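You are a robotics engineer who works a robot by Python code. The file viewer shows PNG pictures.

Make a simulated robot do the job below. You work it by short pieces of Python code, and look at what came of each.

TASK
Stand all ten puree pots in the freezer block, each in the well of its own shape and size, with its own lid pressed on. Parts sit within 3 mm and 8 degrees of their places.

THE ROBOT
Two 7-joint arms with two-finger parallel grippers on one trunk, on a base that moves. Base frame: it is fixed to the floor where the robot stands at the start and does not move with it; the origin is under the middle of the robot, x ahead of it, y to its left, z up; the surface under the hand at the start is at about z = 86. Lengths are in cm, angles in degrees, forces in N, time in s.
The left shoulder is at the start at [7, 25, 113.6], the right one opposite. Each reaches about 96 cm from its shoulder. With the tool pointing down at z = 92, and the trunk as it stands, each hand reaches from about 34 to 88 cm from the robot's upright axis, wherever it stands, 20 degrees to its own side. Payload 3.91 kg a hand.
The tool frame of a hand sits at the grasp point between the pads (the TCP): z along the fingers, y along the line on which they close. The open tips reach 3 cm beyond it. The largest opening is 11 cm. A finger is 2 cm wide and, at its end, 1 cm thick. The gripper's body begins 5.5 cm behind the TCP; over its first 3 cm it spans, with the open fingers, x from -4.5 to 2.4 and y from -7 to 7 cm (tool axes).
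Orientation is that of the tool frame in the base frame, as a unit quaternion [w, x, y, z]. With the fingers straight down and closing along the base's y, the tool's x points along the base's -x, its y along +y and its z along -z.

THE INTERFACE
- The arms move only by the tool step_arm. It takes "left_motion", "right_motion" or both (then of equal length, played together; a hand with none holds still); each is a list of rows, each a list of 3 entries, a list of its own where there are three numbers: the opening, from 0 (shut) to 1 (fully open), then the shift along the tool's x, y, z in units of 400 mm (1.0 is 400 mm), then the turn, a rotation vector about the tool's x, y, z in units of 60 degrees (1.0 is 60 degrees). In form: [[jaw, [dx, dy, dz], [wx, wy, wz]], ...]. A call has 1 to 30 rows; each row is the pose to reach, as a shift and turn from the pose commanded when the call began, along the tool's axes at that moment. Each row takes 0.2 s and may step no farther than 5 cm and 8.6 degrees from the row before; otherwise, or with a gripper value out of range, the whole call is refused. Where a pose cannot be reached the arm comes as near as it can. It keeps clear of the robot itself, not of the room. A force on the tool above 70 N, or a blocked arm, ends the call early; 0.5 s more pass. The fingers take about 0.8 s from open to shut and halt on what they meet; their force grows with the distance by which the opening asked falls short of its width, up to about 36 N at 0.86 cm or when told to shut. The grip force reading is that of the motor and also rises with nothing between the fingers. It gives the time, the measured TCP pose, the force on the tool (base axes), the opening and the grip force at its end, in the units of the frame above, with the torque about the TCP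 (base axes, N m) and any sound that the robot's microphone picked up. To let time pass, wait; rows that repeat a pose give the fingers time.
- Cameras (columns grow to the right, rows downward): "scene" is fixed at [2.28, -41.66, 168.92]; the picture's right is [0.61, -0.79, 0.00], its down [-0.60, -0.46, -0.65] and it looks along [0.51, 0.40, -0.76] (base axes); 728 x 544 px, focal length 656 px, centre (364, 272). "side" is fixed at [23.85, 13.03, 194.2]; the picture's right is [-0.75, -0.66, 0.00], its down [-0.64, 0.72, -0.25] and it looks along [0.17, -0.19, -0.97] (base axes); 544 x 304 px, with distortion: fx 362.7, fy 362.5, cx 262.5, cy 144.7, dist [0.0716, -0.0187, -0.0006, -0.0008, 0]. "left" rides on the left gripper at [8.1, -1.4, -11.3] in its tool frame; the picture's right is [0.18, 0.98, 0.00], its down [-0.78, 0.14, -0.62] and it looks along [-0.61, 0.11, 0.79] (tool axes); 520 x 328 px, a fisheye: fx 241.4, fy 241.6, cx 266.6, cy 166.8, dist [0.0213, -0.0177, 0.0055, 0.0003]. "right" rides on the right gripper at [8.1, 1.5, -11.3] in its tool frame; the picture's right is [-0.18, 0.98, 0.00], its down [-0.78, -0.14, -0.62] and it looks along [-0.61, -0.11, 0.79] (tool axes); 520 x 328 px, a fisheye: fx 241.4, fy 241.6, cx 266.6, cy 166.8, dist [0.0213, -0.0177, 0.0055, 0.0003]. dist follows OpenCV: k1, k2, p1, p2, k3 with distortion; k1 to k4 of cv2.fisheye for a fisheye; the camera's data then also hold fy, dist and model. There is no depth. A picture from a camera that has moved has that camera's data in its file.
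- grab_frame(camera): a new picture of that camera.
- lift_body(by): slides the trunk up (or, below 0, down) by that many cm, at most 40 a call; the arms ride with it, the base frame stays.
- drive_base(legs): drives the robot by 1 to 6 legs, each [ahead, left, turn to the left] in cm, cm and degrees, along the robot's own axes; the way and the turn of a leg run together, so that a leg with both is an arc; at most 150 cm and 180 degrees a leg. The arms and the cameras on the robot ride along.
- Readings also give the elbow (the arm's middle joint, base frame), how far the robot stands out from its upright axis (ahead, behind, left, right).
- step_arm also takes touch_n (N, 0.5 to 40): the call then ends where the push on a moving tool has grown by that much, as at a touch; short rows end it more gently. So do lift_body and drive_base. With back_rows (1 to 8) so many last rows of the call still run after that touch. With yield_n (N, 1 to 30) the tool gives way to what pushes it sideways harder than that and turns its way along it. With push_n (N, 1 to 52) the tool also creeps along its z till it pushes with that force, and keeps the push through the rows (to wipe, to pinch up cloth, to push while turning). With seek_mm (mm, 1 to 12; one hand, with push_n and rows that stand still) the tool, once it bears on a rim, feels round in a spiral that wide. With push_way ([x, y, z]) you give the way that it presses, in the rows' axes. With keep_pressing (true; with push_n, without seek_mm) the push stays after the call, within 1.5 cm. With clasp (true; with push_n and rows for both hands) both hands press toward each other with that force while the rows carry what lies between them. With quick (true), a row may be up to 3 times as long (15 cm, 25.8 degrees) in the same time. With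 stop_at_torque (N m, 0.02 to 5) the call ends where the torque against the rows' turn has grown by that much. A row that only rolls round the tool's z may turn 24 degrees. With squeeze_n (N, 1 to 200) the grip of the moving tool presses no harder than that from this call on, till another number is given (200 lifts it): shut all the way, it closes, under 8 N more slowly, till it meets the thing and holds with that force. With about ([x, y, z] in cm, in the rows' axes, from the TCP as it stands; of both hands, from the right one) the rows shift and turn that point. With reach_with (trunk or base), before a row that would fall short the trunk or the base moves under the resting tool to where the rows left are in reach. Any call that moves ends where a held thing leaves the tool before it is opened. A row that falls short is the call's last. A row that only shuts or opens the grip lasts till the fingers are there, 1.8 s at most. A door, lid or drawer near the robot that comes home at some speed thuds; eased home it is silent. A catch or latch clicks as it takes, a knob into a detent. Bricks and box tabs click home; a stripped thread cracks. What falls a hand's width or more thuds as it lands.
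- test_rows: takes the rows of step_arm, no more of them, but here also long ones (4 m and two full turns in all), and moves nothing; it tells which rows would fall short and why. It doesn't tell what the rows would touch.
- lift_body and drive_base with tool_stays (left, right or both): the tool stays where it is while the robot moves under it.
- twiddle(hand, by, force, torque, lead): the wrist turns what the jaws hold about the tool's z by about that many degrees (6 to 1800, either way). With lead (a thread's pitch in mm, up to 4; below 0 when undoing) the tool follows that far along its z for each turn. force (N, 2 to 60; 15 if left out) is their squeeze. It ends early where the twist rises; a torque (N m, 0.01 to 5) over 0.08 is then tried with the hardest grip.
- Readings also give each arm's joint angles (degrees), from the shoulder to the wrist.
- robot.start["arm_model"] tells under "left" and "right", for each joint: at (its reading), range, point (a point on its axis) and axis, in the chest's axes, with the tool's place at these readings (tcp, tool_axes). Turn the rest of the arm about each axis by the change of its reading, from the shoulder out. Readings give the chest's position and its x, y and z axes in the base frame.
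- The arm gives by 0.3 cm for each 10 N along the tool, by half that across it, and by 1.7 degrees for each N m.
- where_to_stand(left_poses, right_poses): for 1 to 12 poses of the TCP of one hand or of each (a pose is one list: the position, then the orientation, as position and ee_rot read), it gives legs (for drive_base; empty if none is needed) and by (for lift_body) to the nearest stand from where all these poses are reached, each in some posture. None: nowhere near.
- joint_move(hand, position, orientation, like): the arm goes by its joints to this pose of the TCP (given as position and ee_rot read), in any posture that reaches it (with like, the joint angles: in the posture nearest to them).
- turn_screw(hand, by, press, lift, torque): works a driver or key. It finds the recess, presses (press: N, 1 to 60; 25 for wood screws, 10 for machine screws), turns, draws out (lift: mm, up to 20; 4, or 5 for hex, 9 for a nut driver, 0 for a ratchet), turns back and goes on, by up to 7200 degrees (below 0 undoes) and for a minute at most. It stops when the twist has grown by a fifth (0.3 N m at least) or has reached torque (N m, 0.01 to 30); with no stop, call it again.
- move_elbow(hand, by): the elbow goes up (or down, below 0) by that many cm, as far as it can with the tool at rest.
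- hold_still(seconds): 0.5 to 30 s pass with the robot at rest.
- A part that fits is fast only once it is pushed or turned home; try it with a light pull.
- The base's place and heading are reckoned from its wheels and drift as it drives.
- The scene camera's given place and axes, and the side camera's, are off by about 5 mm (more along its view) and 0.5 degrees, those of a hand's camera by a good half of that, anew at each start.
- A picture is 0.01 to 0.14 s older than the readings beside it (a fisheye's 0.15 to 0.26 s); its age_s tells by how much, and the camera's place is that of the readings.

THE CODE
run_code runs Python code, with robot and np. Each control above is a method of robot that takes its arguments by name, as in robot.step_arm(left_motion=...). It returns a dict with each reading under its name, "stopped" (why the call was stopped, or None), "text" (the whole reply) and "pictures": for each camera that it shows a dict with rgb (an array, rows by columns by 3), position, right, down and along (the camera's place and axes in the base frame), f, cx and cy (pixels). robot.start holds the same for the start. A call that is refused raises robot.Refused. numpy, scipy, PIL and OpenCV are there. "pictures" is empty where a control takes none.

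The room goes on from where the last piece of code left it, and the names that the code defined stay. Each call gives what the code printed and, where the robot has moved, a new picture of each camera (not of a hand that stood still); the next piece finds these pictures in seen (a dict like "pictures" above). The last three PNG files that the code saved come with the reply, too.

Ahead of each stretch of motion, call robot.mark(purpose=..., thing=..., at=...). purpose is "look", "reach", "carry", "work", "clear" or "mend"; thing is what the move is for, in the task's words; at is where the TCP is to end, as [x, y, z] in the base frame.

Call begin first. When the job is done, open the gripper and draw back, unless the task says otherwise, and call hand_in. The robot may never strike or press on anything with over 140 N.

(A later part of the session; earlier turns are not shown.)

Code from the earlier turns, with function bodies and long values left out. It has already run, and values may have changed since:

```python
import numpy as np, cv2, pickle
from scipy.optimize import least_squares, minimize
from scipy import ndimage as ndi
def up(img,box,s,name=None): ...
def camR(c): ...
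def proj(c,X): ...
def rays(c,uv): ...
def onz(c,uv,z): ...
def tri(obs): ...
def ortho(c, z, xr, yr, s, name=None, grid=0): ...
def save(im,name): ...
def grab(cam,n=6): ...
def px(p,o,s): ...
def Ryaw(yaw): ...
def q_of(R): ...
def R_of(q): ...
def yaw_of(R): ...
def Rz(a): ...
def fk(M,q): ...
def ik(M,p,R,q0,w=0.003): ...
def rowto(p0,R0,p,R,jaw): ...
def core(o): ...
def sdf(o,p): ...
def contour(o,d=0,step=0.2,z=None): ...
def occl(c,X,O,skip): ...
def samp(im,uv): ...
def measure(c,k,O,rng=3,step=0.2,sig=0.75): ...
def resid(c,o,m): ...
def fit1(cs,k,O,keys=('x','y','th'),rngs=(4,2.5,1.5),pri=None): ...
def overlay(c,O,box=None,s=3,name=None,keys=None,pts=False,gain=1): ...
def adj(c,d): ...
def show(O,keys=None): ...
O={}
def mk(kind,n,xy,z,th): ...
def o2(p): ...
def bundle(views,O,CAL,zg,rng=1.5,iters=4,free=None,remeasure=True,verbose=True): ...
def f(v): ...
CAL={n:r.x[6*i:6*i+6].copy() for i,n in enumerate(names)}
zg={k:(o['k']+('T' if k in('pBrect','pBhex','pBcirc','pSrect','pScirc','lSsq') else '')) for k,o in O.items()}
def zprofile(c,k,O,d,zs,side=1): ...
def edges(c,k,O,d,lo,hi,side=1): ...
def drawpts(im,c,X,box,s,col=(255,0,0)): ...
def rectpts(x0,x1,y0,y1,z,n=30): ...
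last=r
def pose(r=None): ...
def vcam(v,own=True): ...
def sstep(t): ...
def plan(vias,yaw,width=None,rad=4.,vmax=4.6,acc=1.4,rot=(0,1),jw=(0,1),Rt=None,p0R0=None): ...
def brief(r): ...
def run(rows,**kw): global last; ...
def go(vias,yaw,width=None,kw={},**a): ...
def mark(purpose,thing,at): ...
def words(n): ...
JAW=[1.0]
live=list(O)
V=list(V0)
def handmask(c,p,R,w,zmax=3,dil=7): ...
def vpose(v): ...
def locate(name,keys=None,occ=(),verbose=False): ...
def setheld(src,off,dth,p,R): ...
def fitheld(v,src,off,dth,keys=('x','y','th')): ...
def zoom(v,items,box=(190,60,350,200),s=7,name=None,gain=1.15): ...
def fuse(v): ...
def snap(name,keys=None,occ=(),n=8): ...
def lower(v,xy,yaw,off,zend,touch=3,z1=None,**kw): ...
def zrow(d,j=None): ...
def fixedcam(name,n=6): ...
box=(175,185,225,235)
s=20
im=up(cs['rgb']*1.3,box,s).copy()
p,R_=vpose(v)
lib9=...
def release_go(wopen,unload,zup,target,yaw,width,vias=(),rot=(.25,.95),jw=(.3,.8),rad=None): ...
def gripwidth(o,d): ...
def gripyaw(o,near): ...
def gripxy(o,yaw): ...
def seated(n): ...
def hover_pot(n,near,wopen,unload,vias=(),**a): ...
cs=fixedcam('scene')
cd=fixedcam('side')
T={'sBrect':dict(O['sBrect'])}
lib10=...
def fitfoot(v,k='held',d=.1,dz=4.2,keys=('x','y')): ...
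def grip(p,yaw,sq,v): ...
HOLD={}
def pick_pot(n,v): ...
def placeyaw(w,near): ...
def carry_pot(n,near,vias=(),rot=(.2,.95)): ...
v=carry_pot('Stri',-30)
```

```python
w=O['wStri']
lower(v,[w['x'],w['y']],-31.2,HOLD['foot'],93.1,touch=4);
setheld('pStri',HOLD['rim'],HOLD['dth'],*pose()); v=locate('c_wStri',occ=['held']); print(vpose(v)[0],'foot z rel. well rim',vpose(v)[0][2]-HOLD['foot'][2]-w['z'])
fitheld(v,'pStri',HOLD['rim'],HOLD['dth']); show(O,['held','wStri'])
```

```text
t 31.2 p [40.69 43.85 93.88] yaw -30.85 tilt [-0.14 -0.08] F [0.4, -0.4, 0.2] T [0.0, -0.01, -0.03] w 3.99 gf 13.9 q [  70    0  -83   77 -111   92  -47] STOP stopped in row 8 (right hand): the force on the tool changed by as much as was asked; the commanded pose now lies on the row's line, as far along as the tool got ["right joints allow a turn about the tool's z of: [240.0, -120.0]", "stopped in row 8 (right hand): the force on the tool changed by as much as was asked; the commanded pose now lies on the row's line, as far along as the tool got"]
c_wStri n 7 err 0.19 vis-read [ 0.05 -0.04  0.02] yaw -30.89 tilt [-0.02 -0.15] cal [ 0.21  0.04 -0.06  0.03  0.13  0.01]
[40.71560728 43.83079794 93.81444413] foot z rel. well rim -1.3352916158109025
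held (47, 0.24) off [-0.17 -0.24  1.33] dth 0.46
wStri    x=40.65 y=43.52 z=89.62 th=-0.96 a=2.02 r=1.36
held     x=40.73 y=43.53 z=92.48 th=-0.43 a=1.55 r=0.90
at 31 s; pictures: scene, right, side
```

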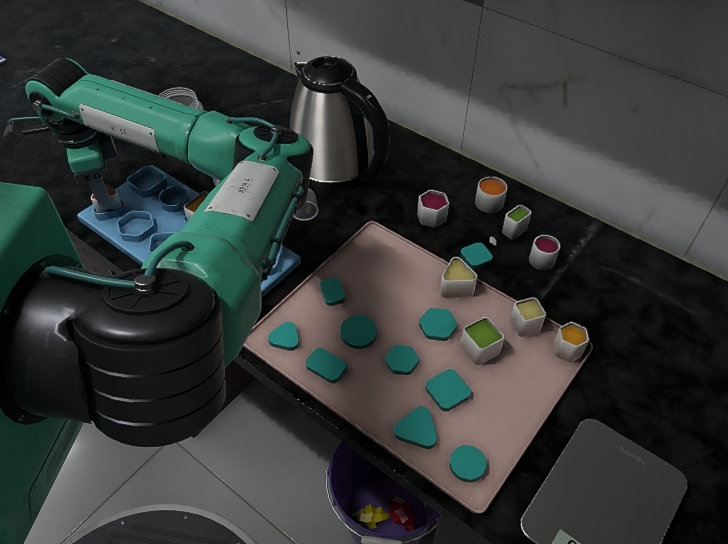

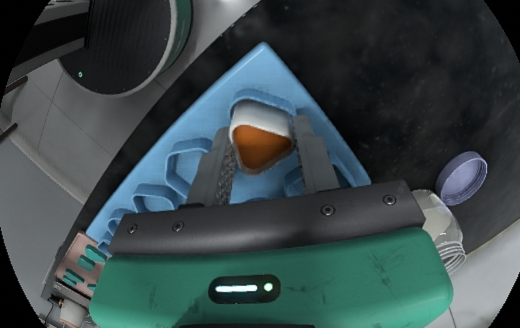

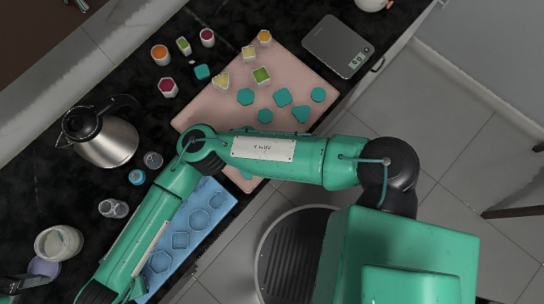

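```python
dat=[];dato=[]
for vv in V:
    if vv['cal'] in('side','left'): continue
    c=vcam(vv)
    for k in vv['ms']:
        if k[0]!='w' or k in('wBrect','wStri'): continue
        o=O[k]
        for side,d,D in((-1,-.12,dat),(1,.12,dato)):
            X,N=contour(o,d,.3); e=c['position']-X; tn=side*(e*N).sum(1)/e[:,2]; uv=proj(c,X-[0,0,2.5])
            ok=(tn>.25)&(uv[:,1]>5)&~occl(c,X-[0,0,1.7],{},[])&~occl(c,X,{},[])&(tn<1.5)
            for x,t_ in zip(X[ok],tn[ok]):
                zs=np.arange(.9,2.8,.02); pr=samp(c['rgb'],proj(c,x-zs[:,None]*[0,0,1])).mean(1); g=ndi.gaussian_filter1d(pr,4,order=1); j=g.argmax()
                if 5<j<len(zs)-5 and g[j]>.6: D.append((t_,zs[j]))
import matplotlib; matplotlib.use('Agg'); import matplotlib.pyplot as plt
fig=plt.figure(figsize=(8,5))
for D in (dat,dato):
    D=np.array(D); r=least_squares(lambda u:(u[0]+u[1]/D[:,0]-D[:,1])*D[:,0],[1.6,0],loss='cauchy',f_scale=.04); print(len(D),r.x); plt.plot(1/D[:,0],D[:,1],'.')
plt.grid(); plt.xlim(0,4); fig.savefig('a.png')
```

```text
Traceback (most recent call last):
  File "code30", line 15, in <module>
    import matplotlib; matplotlib.use('Agg'); import matplotlib.pyplot as plt
    ^^^^^^^^^^^^^^^^^
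ModuleNotFoundError: No module named 'matplotlib'
at 31 s; pictures: none, as the robot has not moved
```

```python
for D in (dat,dato):
    D=np.array(D); r=least_squares(lambda u:(u[0]+u[1]/D[:,0]-D[:,1])*D[:,0],[1.6,0],loss='cauchy',f_scale=.04); print(len(D),r.x)
    print([(round(a,1),round(float(np.median(D[(D[:,0]>a-.05)&(D[:,0]<a+.05),1])),2)) for a in np.arange(.3,1.4,.1)])
```

```text
755 [1.60139471 0.13994993]
[(np.float64(0.3), 2.08), (np.float64(0.4), 1.92), (np.float64(0.5), 1.88), (np.float64(0.6), 1.84), (np.float64(0.7), 1.8), (np.float64(0.8), 1.78), (np.float64(0.9), 1.76), (np.float64(1.0), 1.76), (np.float64(1.1), 1.74), (np.float64(1.2), 1.72), (np.float64(1.3), 1.72)]
749 [ 1.57429592 -0.00350463]
[(np.float64(0.3), 1.56), (np.float64(0.4), 1.56), (np.float64(0.5), 1.56), (np.float64(0.6), 1.58), (np.float64(0.7), 1.58), (np.float64(0.8), 1.58), (np.float64(0.9), 1.58), (np.float64(1.0), 1.6), (np.float64(1.1), 1.56), (np.float64(1.2), 1.55), (np.float64(1.3), 1.56)]
at 31 s; pictures: none, as the robot has not moved
```

```python
def seated(n):
    w=O['w'+n]; O['s'+n]=dict(O['p'+n],x=w['x'],y=w['y'],th=w['th'],z=w['z']+2.85); zg['s'+n]='s'+n; live.append('s'+n)
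O['sBrect']['z']=92.48
seated('Stri')
v=hover_pot('Bsq',-22,5.0,0)
```

```text
t 36.8 p [ 55.91 -22.76  95.24] yaw -22.49 tilt [ 0.11 -0.02] F [0.0, -0.1, 0.4] T [-0.01, -0.01, 0.03] w 6.51 gf 0.0 q [  56   95  -76  115  -97   71 -108]   ["right joints allow a turn about the tool's z of: [280.0, -60.0]"]
h_pBsq n 8 err 0.18 vis-read [-0.04 -0.05 -0.02] yaw -22.57 tilt [ 0.08 -0.06] cal [ 0.19  0.03 -0.05  0.03  0.15 -0.02]
pBsq     x=56.09 y=-22.80 z=90.79 th=-22.19 a=2.21 r=0.63
at 37 s; pictures: scene, right, side, a.png
```

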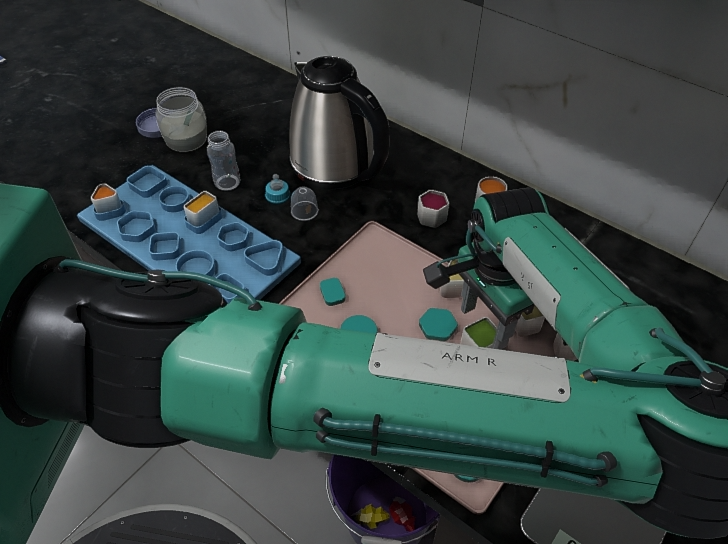

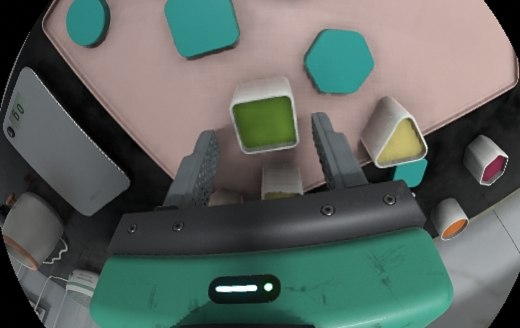

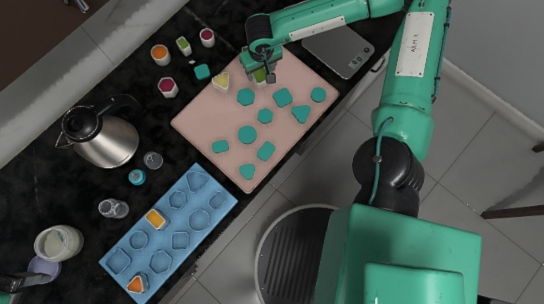

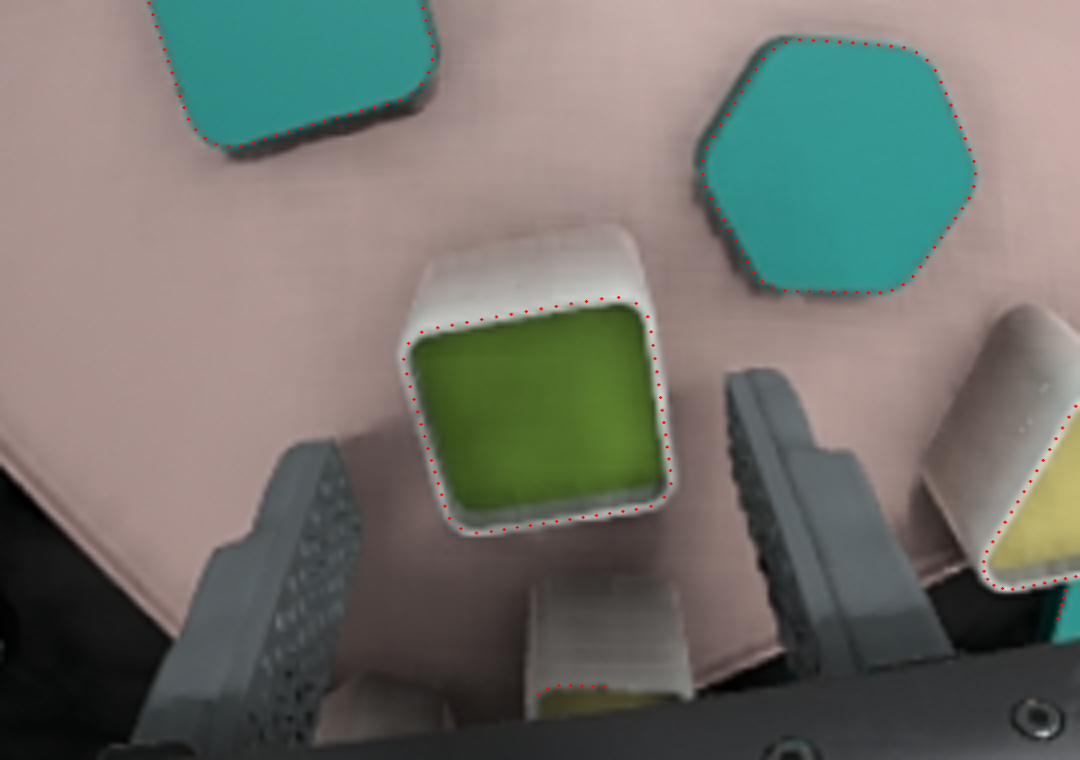

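```python
pick_pot('Bsq',v)
v=carry_pot('Bsq',0)
```

```text
t 39.2 p [ 56.1  -22.74  92.2 ] yaw -22.01 tilt [-0.07 -0.34] F [-0.6, 0.4, 0.5] T [0.02, 0.0, -0.01] w 4.65 gf 13.6 q [  54   93  -78  113  -99   67 -108]   ["right joints allow a turn about the tool's z of: [280.0, -60.0]"]
expected width 4.63
g_pBsq n 6 err 0.18 vis-read [-0.02  0.09 -0.03] yaw -22.02 tilt [-0.12 -0.2 ] cal [ 0.2   0.03 -0.06  0.02  0.16 -0.02]
off by map [-0.06 -0.19  1.39]
t 43.9 p [49.01 43.57 96.79] yaw -0.80 tilt [-0.11  0.12] F [-1.1, 0.1, -0.3] T [-0.03, -0.06, 0.01] w 3.15 gf 0.1 q [  75    2  -82   68 -107   91  -87] STOP stopped in row 21 (right hand): the held thing left the tool; the commanded pose is now the measured one ["right joints allow a turn about the tool's z of: [280.0, -80.0]", 'stopped in row 21 (right hand): the held thing left the tool; the commanded pose is now the measured one']
a_wBsq n 16 err 0.18 vis-read [-0.02 -0.01  0.06] yaw -0.75 tilt [-0.04  0.  ] cal [ 0.21  0.04 -0.06  0.05  0.13 -0.05]
held None off [-0.06 -0.19  1.39] dth 0.00
foot 43 0.42 [-0.01 -0.32  5.59]
wBsq     x=49.20 y=43.38 z=89.61 th=-0.85 a=2.68 r=1.06
held     x=49.07 y=43.46 z=95.34 th=-0.74 a=2.22 r=0.63
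sBrect   x=49.02 y=28.64 z=92.48 th=-0.92 a=2.46 b=1.51 r=0.62
sStri    x=40.69 y=43.47 z=92.48 th=-0.86 a=1.54 r=0.88
at 45 s; pictures: scene, right, side, a.png
```

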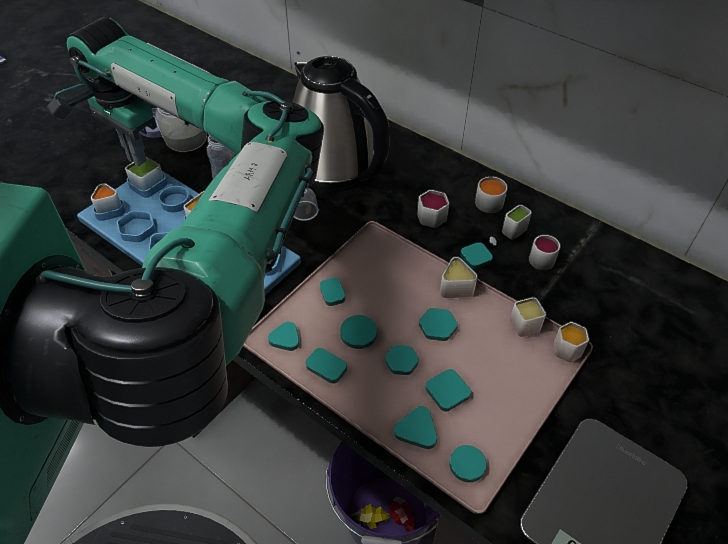

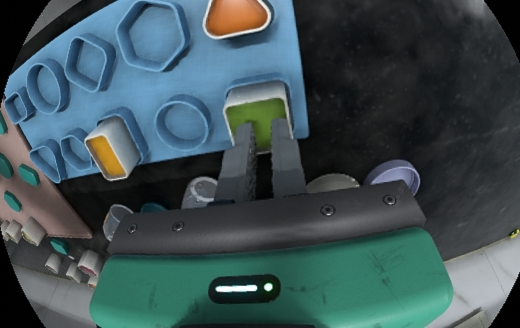

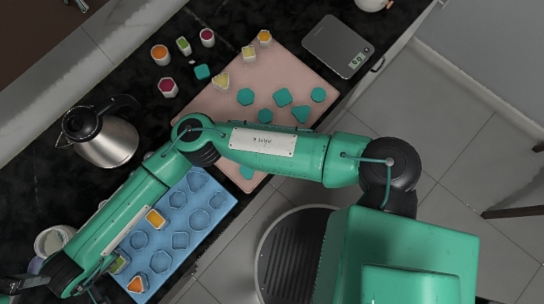

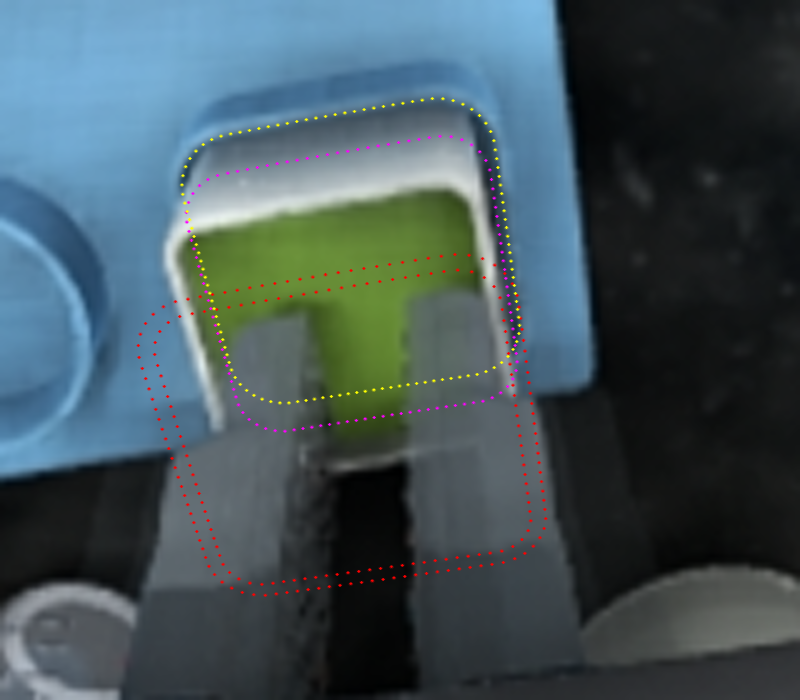

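```python
seated('Bsq'); v=V[-1]; v['w']=1.2; v['raw']['mask']=handmask(vcam(v),*vpose(v),1.2); v['occ']=[]; v['keys'].append('sBsq')
for rng in (3,1.5): v.pop('ms'); bundle(V,O,CAL,zg,rng,iters=2,verbose=False,remeasure=False)
cs=fixedcam('scene'); T={'sBsq':dict(O['sBsq'],a=O['pBsq']['a'],r=O['pBsq']['r'])}
print(fit1([vcam(v)],'sBsq',T,keys=('x','y','z','th'),rngs=(2,1.5,1.5))); show(T); show(O,['wBsq','sBsq'])
g=HOLD['g']; fitheld(g,'pBsq',np.array([0,0,1.39]),HOLD['dth']); fitfoot(g)
a=zoom(g,[('held',.1,0,(255,0,0)),('held',-.1,0,(255,0,0)),('held',.1,4.2,(255,0,255))],s=5)
b=zoom(v,[('sBsq',0,0,(255,0,0)),('wBsq',0,0,(255,255,0))],s=5); save(np.hstack([a,b]),'a.png')
overlay(cs,O,(70,140,230,260),8,'b.png',keys=['sBsq','wBsq','sStri','wStri','wBhex'],gain=1.3)
up(v['raw']['rgb'],(0,0,520,260),3,'c.png');
```

```text
(36, 0.17)
sBsq     x=49.16 y=43.32 z=92.46 th=-0.05 a=2.22 r=0.63
wBsq     x=49.20 y=43.38 z=89.61 th=-0.83 a=2.68 r=1.06
sBsq     x=49.15 y=43.31 z=92.47 th=-0.10 a=2.21 r=0.58
held (62, 0.2) off [-0.01  0.07  1.39] dth 0.03
foot 4 0.18 [-0.02  0.09  5.59]
at 45 s; pictures: a.png, b.png, c.png
```

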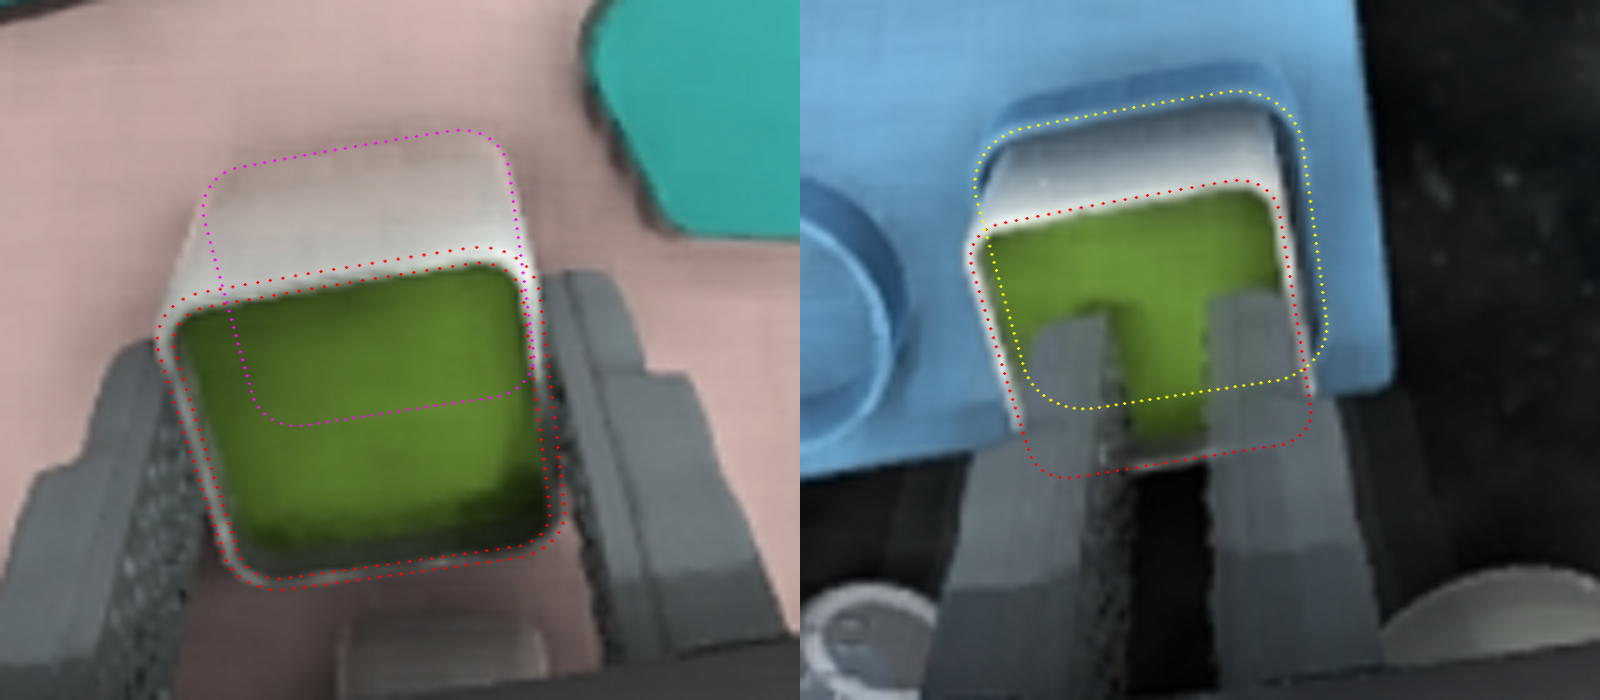

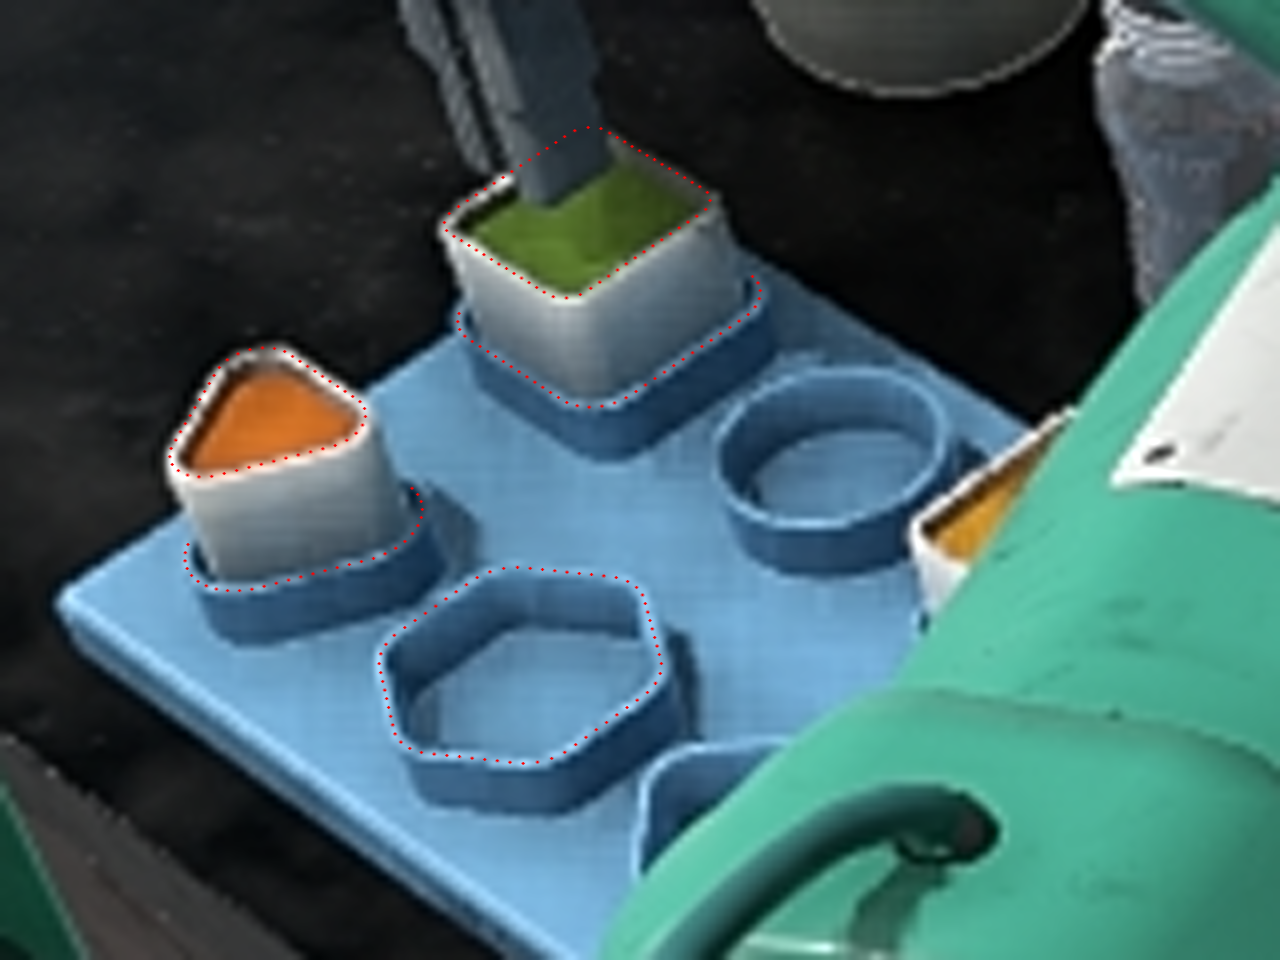

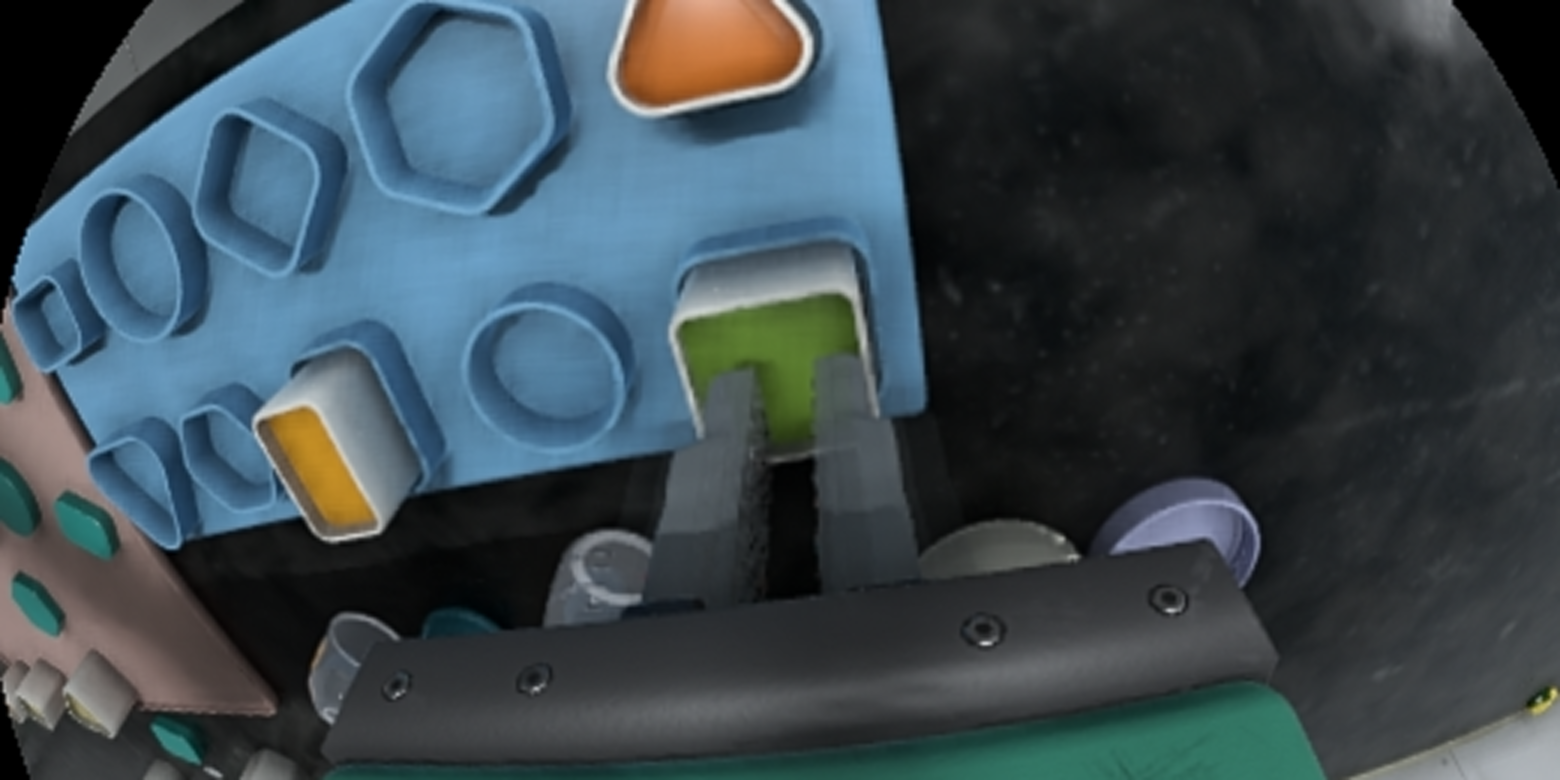

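```python
n='Btri'; o=O['p'+n]; yaw=gripyaw(o,11); xy=gripxy(o,yaw); p,_=pose(); JAW[0]=1.5/11
mark('reach',words(n)+' puree pot',[*xy,o['z']+.8])
go([[p[0],p[1],98],[*xy,97.5],[*xy,o['z']+4.5]],yaw,gripwidth(o,.1)+1.8,rad=[(1.2,5),(6,2)],jw=(.1,.7))
v=locate('h_p'+n); show(O,['p'+n]); overlay(vcam(v),O,(130,20,400,210),3,'a.png',keys=live);
```

```text
t 49.1 p [ 64.07 -14.19  95.09] yaw 10.67 tilt [0.1  0.12] F [0.2, -0.8, -0.3] T [0.02, 0.04, -0.02] w 6.85 gf 0.0 q [  65   78  -77  103  -98   79 -138]   ["right joints allow a turn about the tool's z of: [310.0, -30.0]"]
h_pBtri n 5 err 0.19 vis-read [0.05 0.06 0.15] yaw 10.58 tilt [0.21 0.06] cal [ 0.2   0.06 -0.05  0.05  0.12 -0.02]
pBtri    x=63.92 y=-13.72 z=90.75 th=-19.37 a=1.91 r=0.90
at 49 s; pictures: scene, right, side, a.png
```

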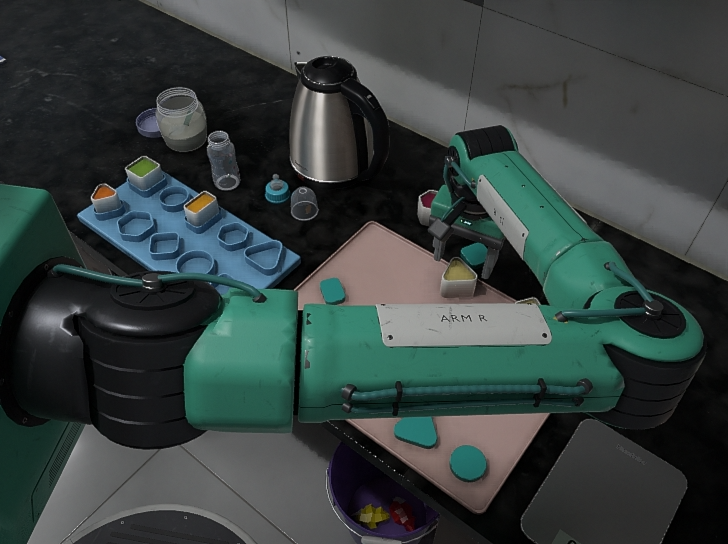

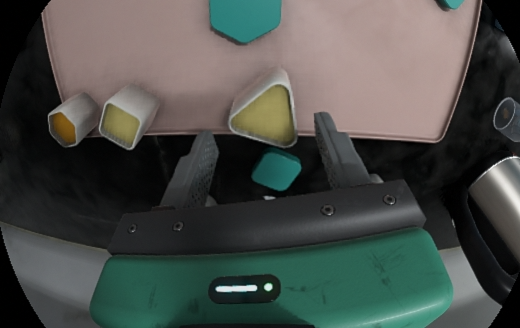

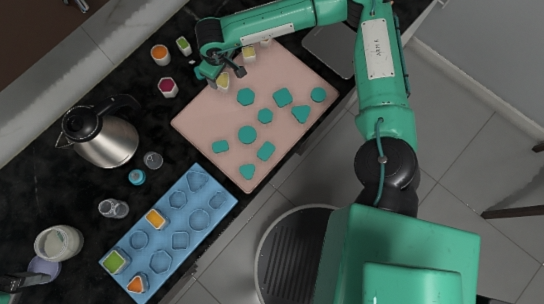

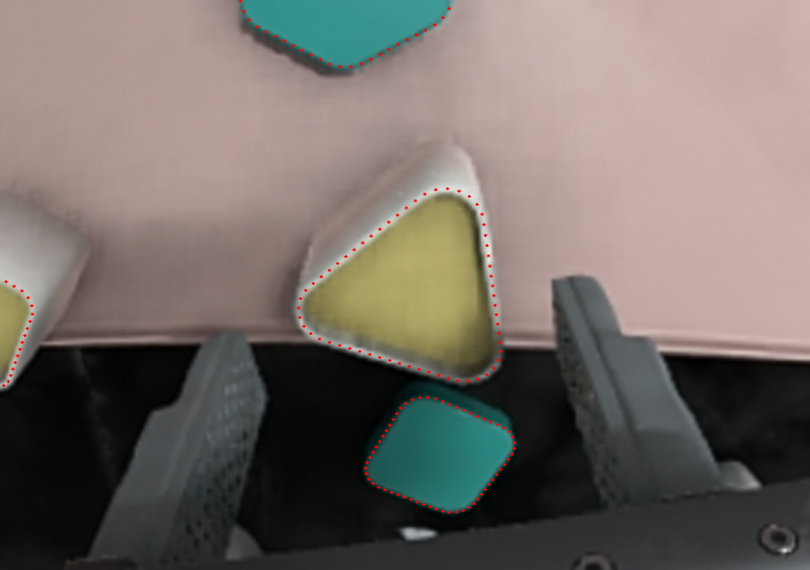

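```python
lib11=r'''
def pick_pot(n,v):
    o=O['p'+n]; yaw=gripyaw(o,yaw_of(v['R'])); xy=gripxy(o,yaw)-.06*Ryaw(yaw)[:2,1]; oy=(np.array([o['x'],o['y']])-xy)@Ryaw(yaw)[:2,1]; tgt=np.r_[xy,o['z']+.75]
    grip(tgt,yaw,25,v); print('expected width %.2f'%gripwidth(o,.1))
    assert abs(last['right_grip_width']-gripwidth(o,.1))<.3 and not last['stopped']
    live.remove('p'+n); O['held']=dict(o); g=locate('g_p'+n,occ=['held']); p,R=vpose(g)
    off=R.T@(np.array([o['x'],o['y'],o['z']])-p); print('move error',(p-tgt).round(2),'off by map',off.round(2)); off[1]=oy
    HOLD.update(n=n,off=off,dth=o['th']-yaw,g=g); fitheld(g,'p'+n,off,HOLD['dth'])
def carry_pot(n,near,vias=(),rot=(.2,.95)):
    w=O['w'+n]; yaw=placeyaw(w,near); off=HOLD['off']; t=np.array([w['x'],w['y'],0])-Ryaw(yaw)@np.r_[off[:2],0]; p,_=pose(); HOLD['yaw']=yaw
    mark('carry',words(n)+' puree pot',[t[0],t[1],93.2])
    go([[p[0],p[1],99.2]]+list(vias)+[[t[0],t[1],99.2],[t[0],t[1],95.6]],yaw,rad=[(3,3)]+[(8,8)]*len(vias)+[(3,2.5)],rot=rot,acc=1.2,p0R0=vpose(HOLD['g']))
    assert not last['stopped']
    setheld('p'+n,off,HOLD['dth'],*pose()); v=locate('a_w'+n,occ=['held'])
    off[2]=vpose(HOLD['g'])[0][2]-O['p'+n]['z']
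    HOLD['rim'],HOLD['dth2']=fitheld(v,'p'+n,off,HOLD['dth']); HOLD['foot']=fitfoot(v); show(O,['held','w'+n])
    zoom(v,[('held',.1,0,(255,0,0)),('held',-.1,0,(255,0,0)),('held',.1,4.2,(255,0,255)),('w'+n,-.12,0,(255,255,0))],s=4,name='a.png'); return v
def set_pot(n,v,off=None):
    w=O['w'+n]; off=(HOLD['foot']+HOLD['rim'])/2 if off is None else off; zs=w['z']+2.85+HOLD['off'][2]
    lower(v,[w['x'],w['y']],HOLD['yaw'],off,zs-.6,touch=4,z1=vpose(v)[0][2]-.4)
    e=pose()[0][2]-zs; print('above seat by %.2f'%e); assert abs(e)<.25
    seated(n)
def brief(r):
    p,R=pose(r); extra=[l for l in r['text'].split('\n') if not l.startswith(('time_s','left_','right_','trunk','robot x','stands','chest','right joints','stopped'))]
    print('t',r['time_s'],'p',p,'yaw %.2f'%yaw_of(R),'tilt',np.degrees(R[:2,2]).round(2),'F',r['right_ft_force'],'T',r['right_torque'],'w',r['right_grip_width'],'gf',r['right_finger_force'],'q7',r['right_joint angles'][6],(r['stopped'] or '')[:90],extra or '')
'''
open('lib.py','a').write(lib11); exec(lib11)
pick_pot('Btri',v)
v=carry_pot('Btri',-30)
```

```text
t 51.4 p [ 63.92 -14.48  91.24] yaw 10.55 tilt [-0.47  0.07] F [-0.5, 0.5, 0.9] T [-0.02, -0.05, 0.01] w 5.02 gf 21.9 q7 -138.3  
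expected width 5.02
g_pBtri n 3 err 0.17 vis-read [-0.01  0.04 -0.03] yaw 10.54 tilt [-0.39  0.14] cal [ 0.21  0.06 -0.04  0.04  0.12 -0.02]
move error [-0.08 -0.09 -0.2 ] off by map [-0.11  0.62  0.56]
held (63, 0.18) off [-0.1   0.59  0.56] dth 0.08
t 53.0 p [ 62.35 -11.78  99.16] yaw 6.19 tilt [ 0.01 -0.11] F [-0.7, -0.5, 1.1] T [0.01, 0.01, 0.02] w 2.79 gf 0.0 q7 -129.0 stopped in row 6 (right hand): the held thing left the tool; the commanded pose is now the 
Traceback (most recent call last):
  File "code36", line 30, in <module>
    v=carry_pot('Btri',-30)
AssertionError
at 54 s; pictures: scene, right, side
```

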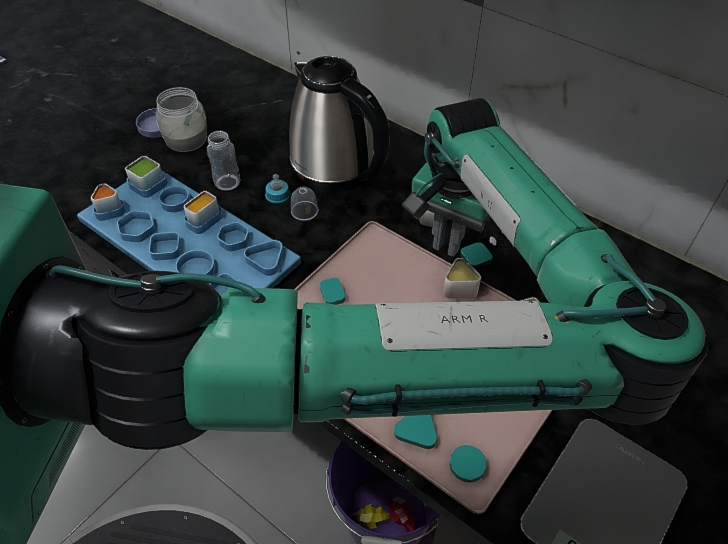

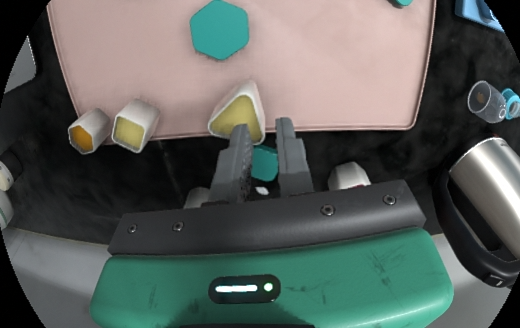

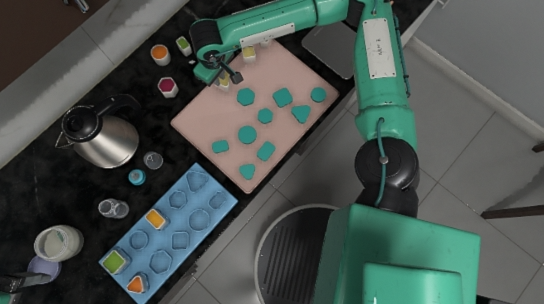

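```python
print(last['text'])
O['pBtri0']=dict(O['pBtri']); zg['pBtri0']='pot'
for vv in V:
    if 'pBtri' in vv['ms']: vv['ms']['pBtri0']=vv['ms'].pop('pBtri')
    vv['keys']=['pBtri0' if k=='pBtri' else k for k in vv['keys']]
last['right_grip_width']=1.7
v=locate('m_pBtri',occ=['pBtri']); cs=fixedcam('scene')
O['pBtri']['y']-=.6
print(fit1([cs],'pBtri',O={'pBtri':O['pBtri']},rngs=(4,3,2)),fit1([cs,vcam(v)],'pBtri',O={'pBtri':O['pBtri']},keys=('x','y','z','th'),rngs=(2,1.5))); show(O,['pBtri','pBtri0'])
a=zoom(HOLD['g'],[],s=5); b=zoom(v,[('pBtri',0,0,(255,0,0))],s=5); save(np.hstack([a,b]),'a.png')
up(cs['rgb']*1.2,(410,200,520,310),8,'b.png');
```

```text
time_s: 53.0
left_position: [43.51, 45.88, 133.2]
left_ee_rot: [-0.001, -0.237, 0.972, 0.001]
left_ft_force: [0.8, 0.6, 0.4]
left_torque: [0.0, 0.02, 0.03]
left_grip_width: 11.0
left_finger_force: 0.1
left_joint angles: [106.0, 26.7, -72.8, 83.3, 102.5, -115.4, 61.7]
left_elbow: [14.56, 63.06, 136.37]
right_position: [62.35, -11.78, 99.16]
right_ee_rot: [0.0, -0.054, 0.999, -0.001]
right_ft_force: [-0.7, -0.5, 1.1]
right_torque: [0.01, 0.01, 0.02]
right_grip_width: 2.79
right_finger_force: 0.0
right_joint angles: [66.5, 77.3, -73.7, 107.7, -97.1, 85.2, -129.0]
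right_elbow: [40.46, -41.53, 121.73]
right joints allow a turn about the tool's z of: [300.0, -40.0]
trunk travel left (down, up): [-69.1, 24.9]
robot x, y, heading: [-3.65, 7.04, 27.3]
stands out: [65.5, 29.0, 49.3, 71.1]
chest position: [-3.47, 6.96, 125.51]
chest axes: [[0.8885, 0.4589, -0.0036], [-0.4589, 0.8885, 0.0013], [0.0038, 0.0005, 1.0]]
stopped in row 6 (right hand): the held thing left the tool; the commanded pose is now the measured one
m_pBtri n 4 err 0.18 vis-read [-0.    0.03 -0.03] yaw 6.21 tilt [-0.11 -0.08] cal [ 0.21  0.06 -0.03  0.04  0.12 -0.02]
(73, 0.15) (134, 0.19)
pBtri    x=64.15 y=-14.26 z=90.74 th=-20.20 a=1.91 r=0.90
pBtri0   x=63.93 y=-13.73 z=90.74 th=-19.37 a=1.91 r=0.90
at 54 s; pictures: a.png, b.png
```

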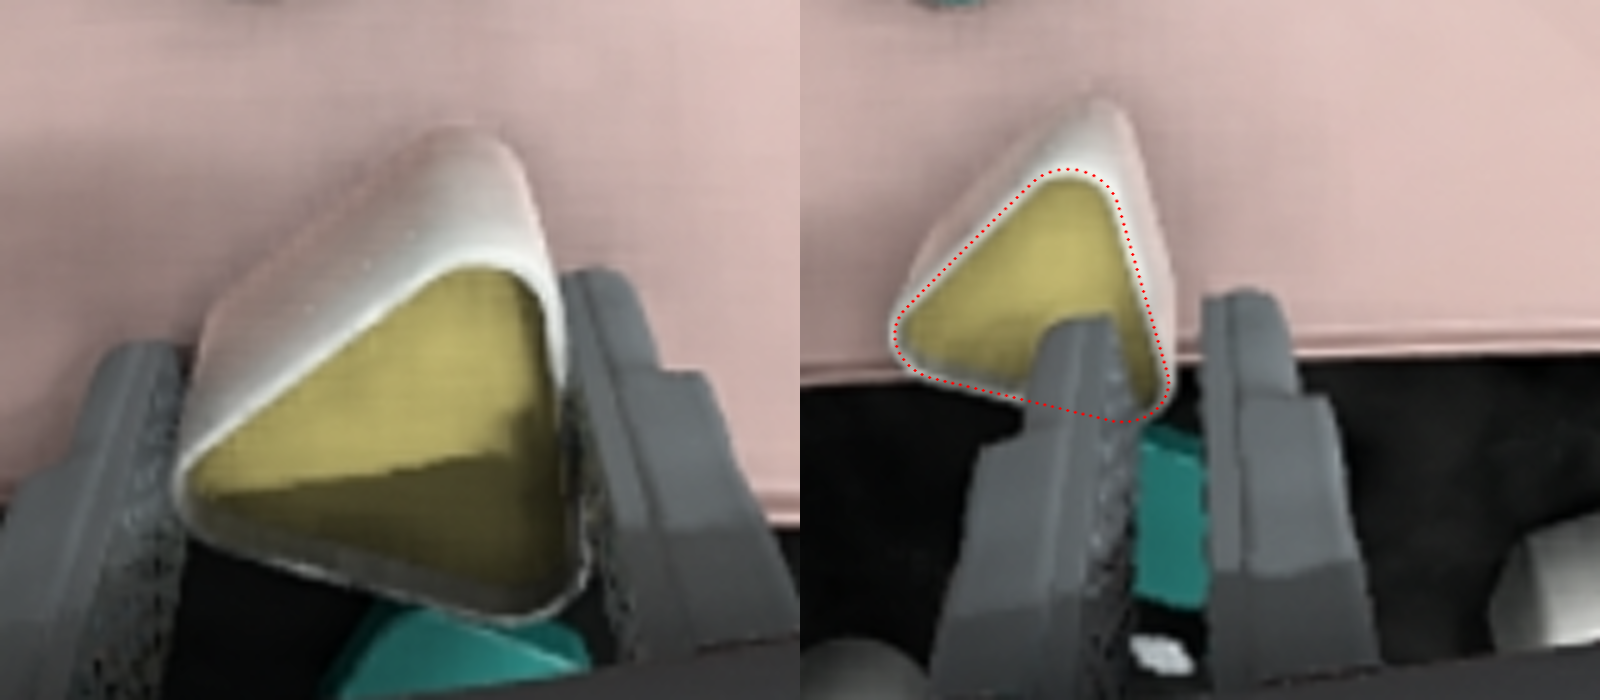

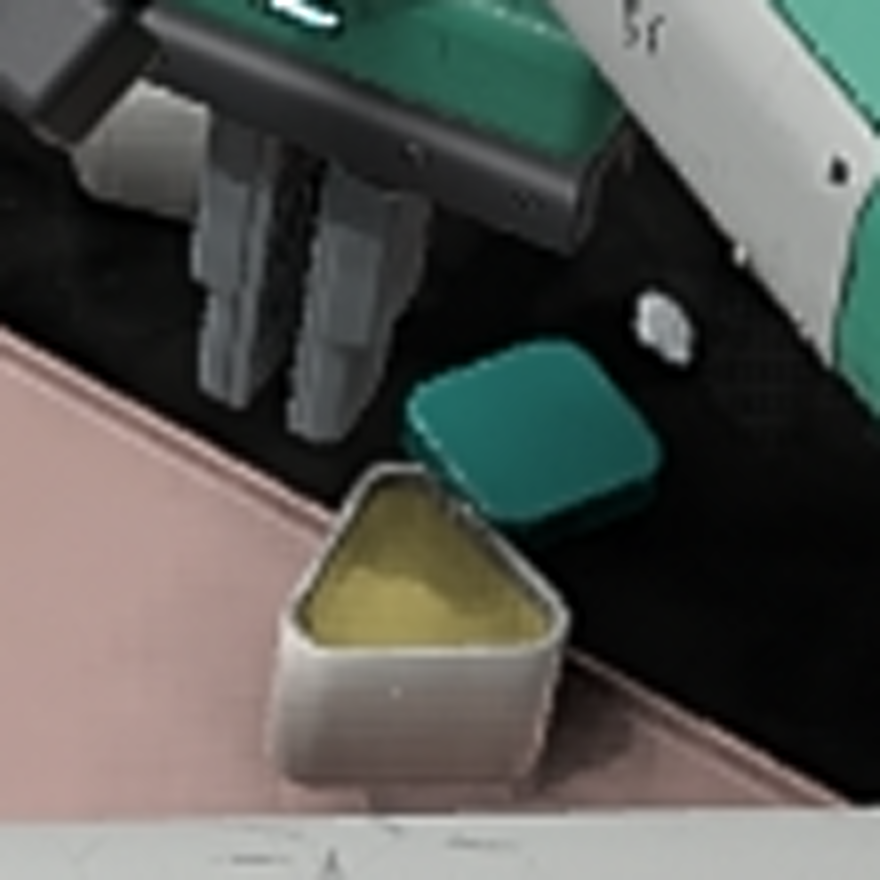

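```python
lib12=r'''
def grip(p,yaw,wid,v,vias=(),wopen=None,**a):
    rows,Q=plan(list(vias)+[p],yaw,wopen,acc=1.0,p0R0=vpose(v),**a); rows.append(list(rows[-1])); rows.append([wid/11]+rows[-1][1:])
    return run(rows,squeeze_n=200)
def pick_pot(n,v):
    o=O['p'+n]; yaw=gripyaw(o,yaw_of(v['R'])); xy=gripxy(o,yaw)-.06*Ryaw(yaw)[:2,1]; oy=(np.array([o['x'],o['y']])-xy)@Ryaw(yaw)[:2,1]; tgt=np.r_[xy,o['z']+.8]
    grip(tgt,yaw,gripwidth(o,.1)-.45,v); print('expected width %.2f'%gripwidth(o,.1))
    assert abs(last['right_grip_width']-gripwidth(o,.1))<.3 and not last['stopped'] and last['right_finger_force']>9
    live.remove('p'+n); O['held']=dict(o); g=locate('g_p'+n,occ=['held']); p,R=vpose(g)
    off=R.T@(np.array([o['x'],o['y'],o['z']])-p); print('move error',(p-tgt).round(2),'off by map',off.round(2)); off[1]=oy
    HOLD.update(n=n,off=off,dth=o['th']-yaw,g=g); fitheld(g,'p'+n,off,HOLD['dth'])
'''
open('lib.py','a').write(lib12); exec(lib12)
n='Btri'; o=O['p'+n]; yaw=gripyaw(o,11); xy=gripxy(o,yaw); JAW[0]=2.8/11
mark('mend',words(n)+' puree pot',[*xy,o['z']+.8])
go([[*xy,97.5],[*xy,o['z']+4.3]],yaw,gripwidth(o,.1)+1.8,rad=[(3,2)],jw=(0,.5),kw=dict(squeeze_n=200))
v=locate('h_p'+n); show(O,['p'+n])
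assert last['right_grip_width']>6.5
pick_pot(n,v)
```

```text
t 55.1 p [ 64.26 -14.71  95.18] yaw 9.52 tilt [-0.23 -0.02] F [0.3, 0.4, 0.3] T [0.05, -0.01, 0.03] w 6.87 gf 0.0 q7 -137.9  
h_pBtri n 4 err 0.20 vis-read [ 0.   -0.    0.13] yaw 9.55 tilt [-0.19 -0.09] cal [ 0.21  0.06 -0.03  0.05  0.12 -0.02]
pBtri    x=64.15 y=-14.26 z=90.74 th=-20.20 a=1.91 r=0.90
t 56.7 p [ 64.27 -14.93  91.29] yaw 10.10 tilt [ 0.35 -0.08] F [-0.6, -0.3, 0.3] T [0.02, -0.04, 0.0] w 5.03 gf 17.2 q7 -138.3  
expected width 5.02
Traceback (most recent call last):
  File "code38", line 20, in <module>
    pick_pot(n,v)
    ~~~~~~~~^^^^^
ValueError: list.remove(x): x not in list
at 57 s; pictures: scene, right, side
```

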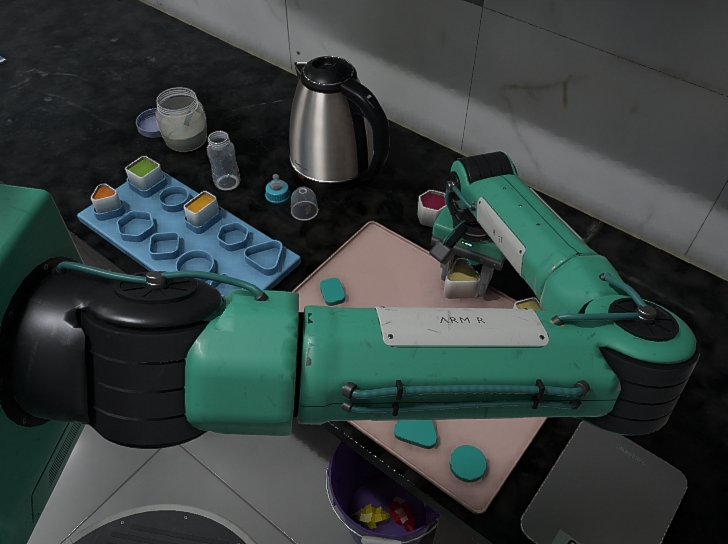

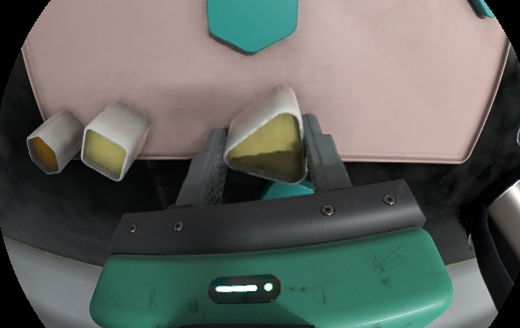

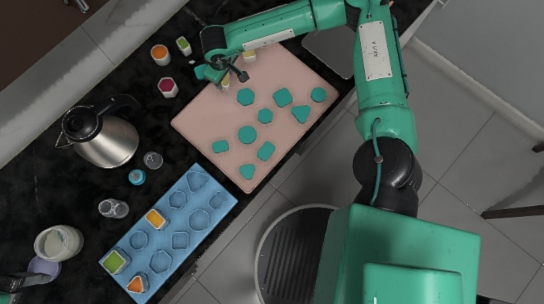

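```python
o=O['pBtri']; O['held']=dict(o); g=locate('g_pBtri',occ=['held']); p,R_=vpose(g)
off=R_.T@(np.array([o['x'],o['y'],o['z']])-p); print(off.round(2)); off[1]=.57
HOLD.update(n=n,off=off,dth=-30,g=g); fitheld(g,'pBtri',off,-30)
def look_held(n):
    off=HOLD['off']; setheld('p'+n,off,HOLD['dth'],*pose()); v=locate('a_w'+n,occ=['held'])
    off[2]=vpose(HOLD['g'])[0][2]-O['p'+n]['z']
    HOLD['rim'],HOLD['dth2']=fitheld(v,'p'+n,off,HOLD['dth']); HOLD['foot']=fitfoot(v); show(O,['held','w'+n])
    zoom(v,[('held',.1,0,(255,0,0)),('held',-.1,0,(255,0,0)),('held',.1,4.2,(255,0,255)),('w'+n,-.12,0,(255,255,0))],s=4,name='a.png'); return v
w=O['wBtri']; yaw=placeyaw(w,-30); HOLD['yaw']=yaw; t=np.array([w['x'],w['y'],0])-Ryaw(yaw)@np.r_[off[:2],0]
mark('carry','large triangular puree pot',[t[0],t[1],93.1])
go([[p[0],p[1],93.2],[56,3,95.7],[t[0],t[1],95.5]],yaw,rad=[(1.5,3),(5,5)],rot=(.15,.95),acc=1.0,vmax=3.6,p0R0=vpose(g))
assert not last['stopped']
v=look_held(n)
```

```text
g_pBtri n 3 err 0.18 vis-read [-0.05  0.02 -0.05] yaw 10.08 tilt [ 0.35 -0.06] cal [ 0.22  0.06 -0.03  0.05  0.13 -0.02]
[-0.05  0.66  0.52]
held (63, 0.18) off [-0.06  0.58  0.52] dth -0.25
t 60.4 p [48.52 13.3  95.6 ] yaw -30.60 tilt [0. 0.] F [0.5, -0.5, 0.0] T [0.01, 0.03, -0.01] w 5.03 gf 17.0 q7 -53.5  
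a_wBtri n 10 err 0.19 vis-read [-0.04  0.01  0.07] yaw -30.72 tilt [-0.03 -0.02] cal [ 0.21  0.06 -0.04  0.05  0.13 -0.02]
held (57, 0.35) off [-0.05  0.57  0.52] dth 0.07
foot 59 0.18 [-0.04  0.57  4.72]
wBtri    x=48.81 y=13.83 z=89.58 th=179.16 a=2.37 r=1.36
held     x=48.80 y=13.80 z=95.12 th=-60.64 a=1.91 r=0.90
at 60 s; pictures: scene, right, side, a.png
```

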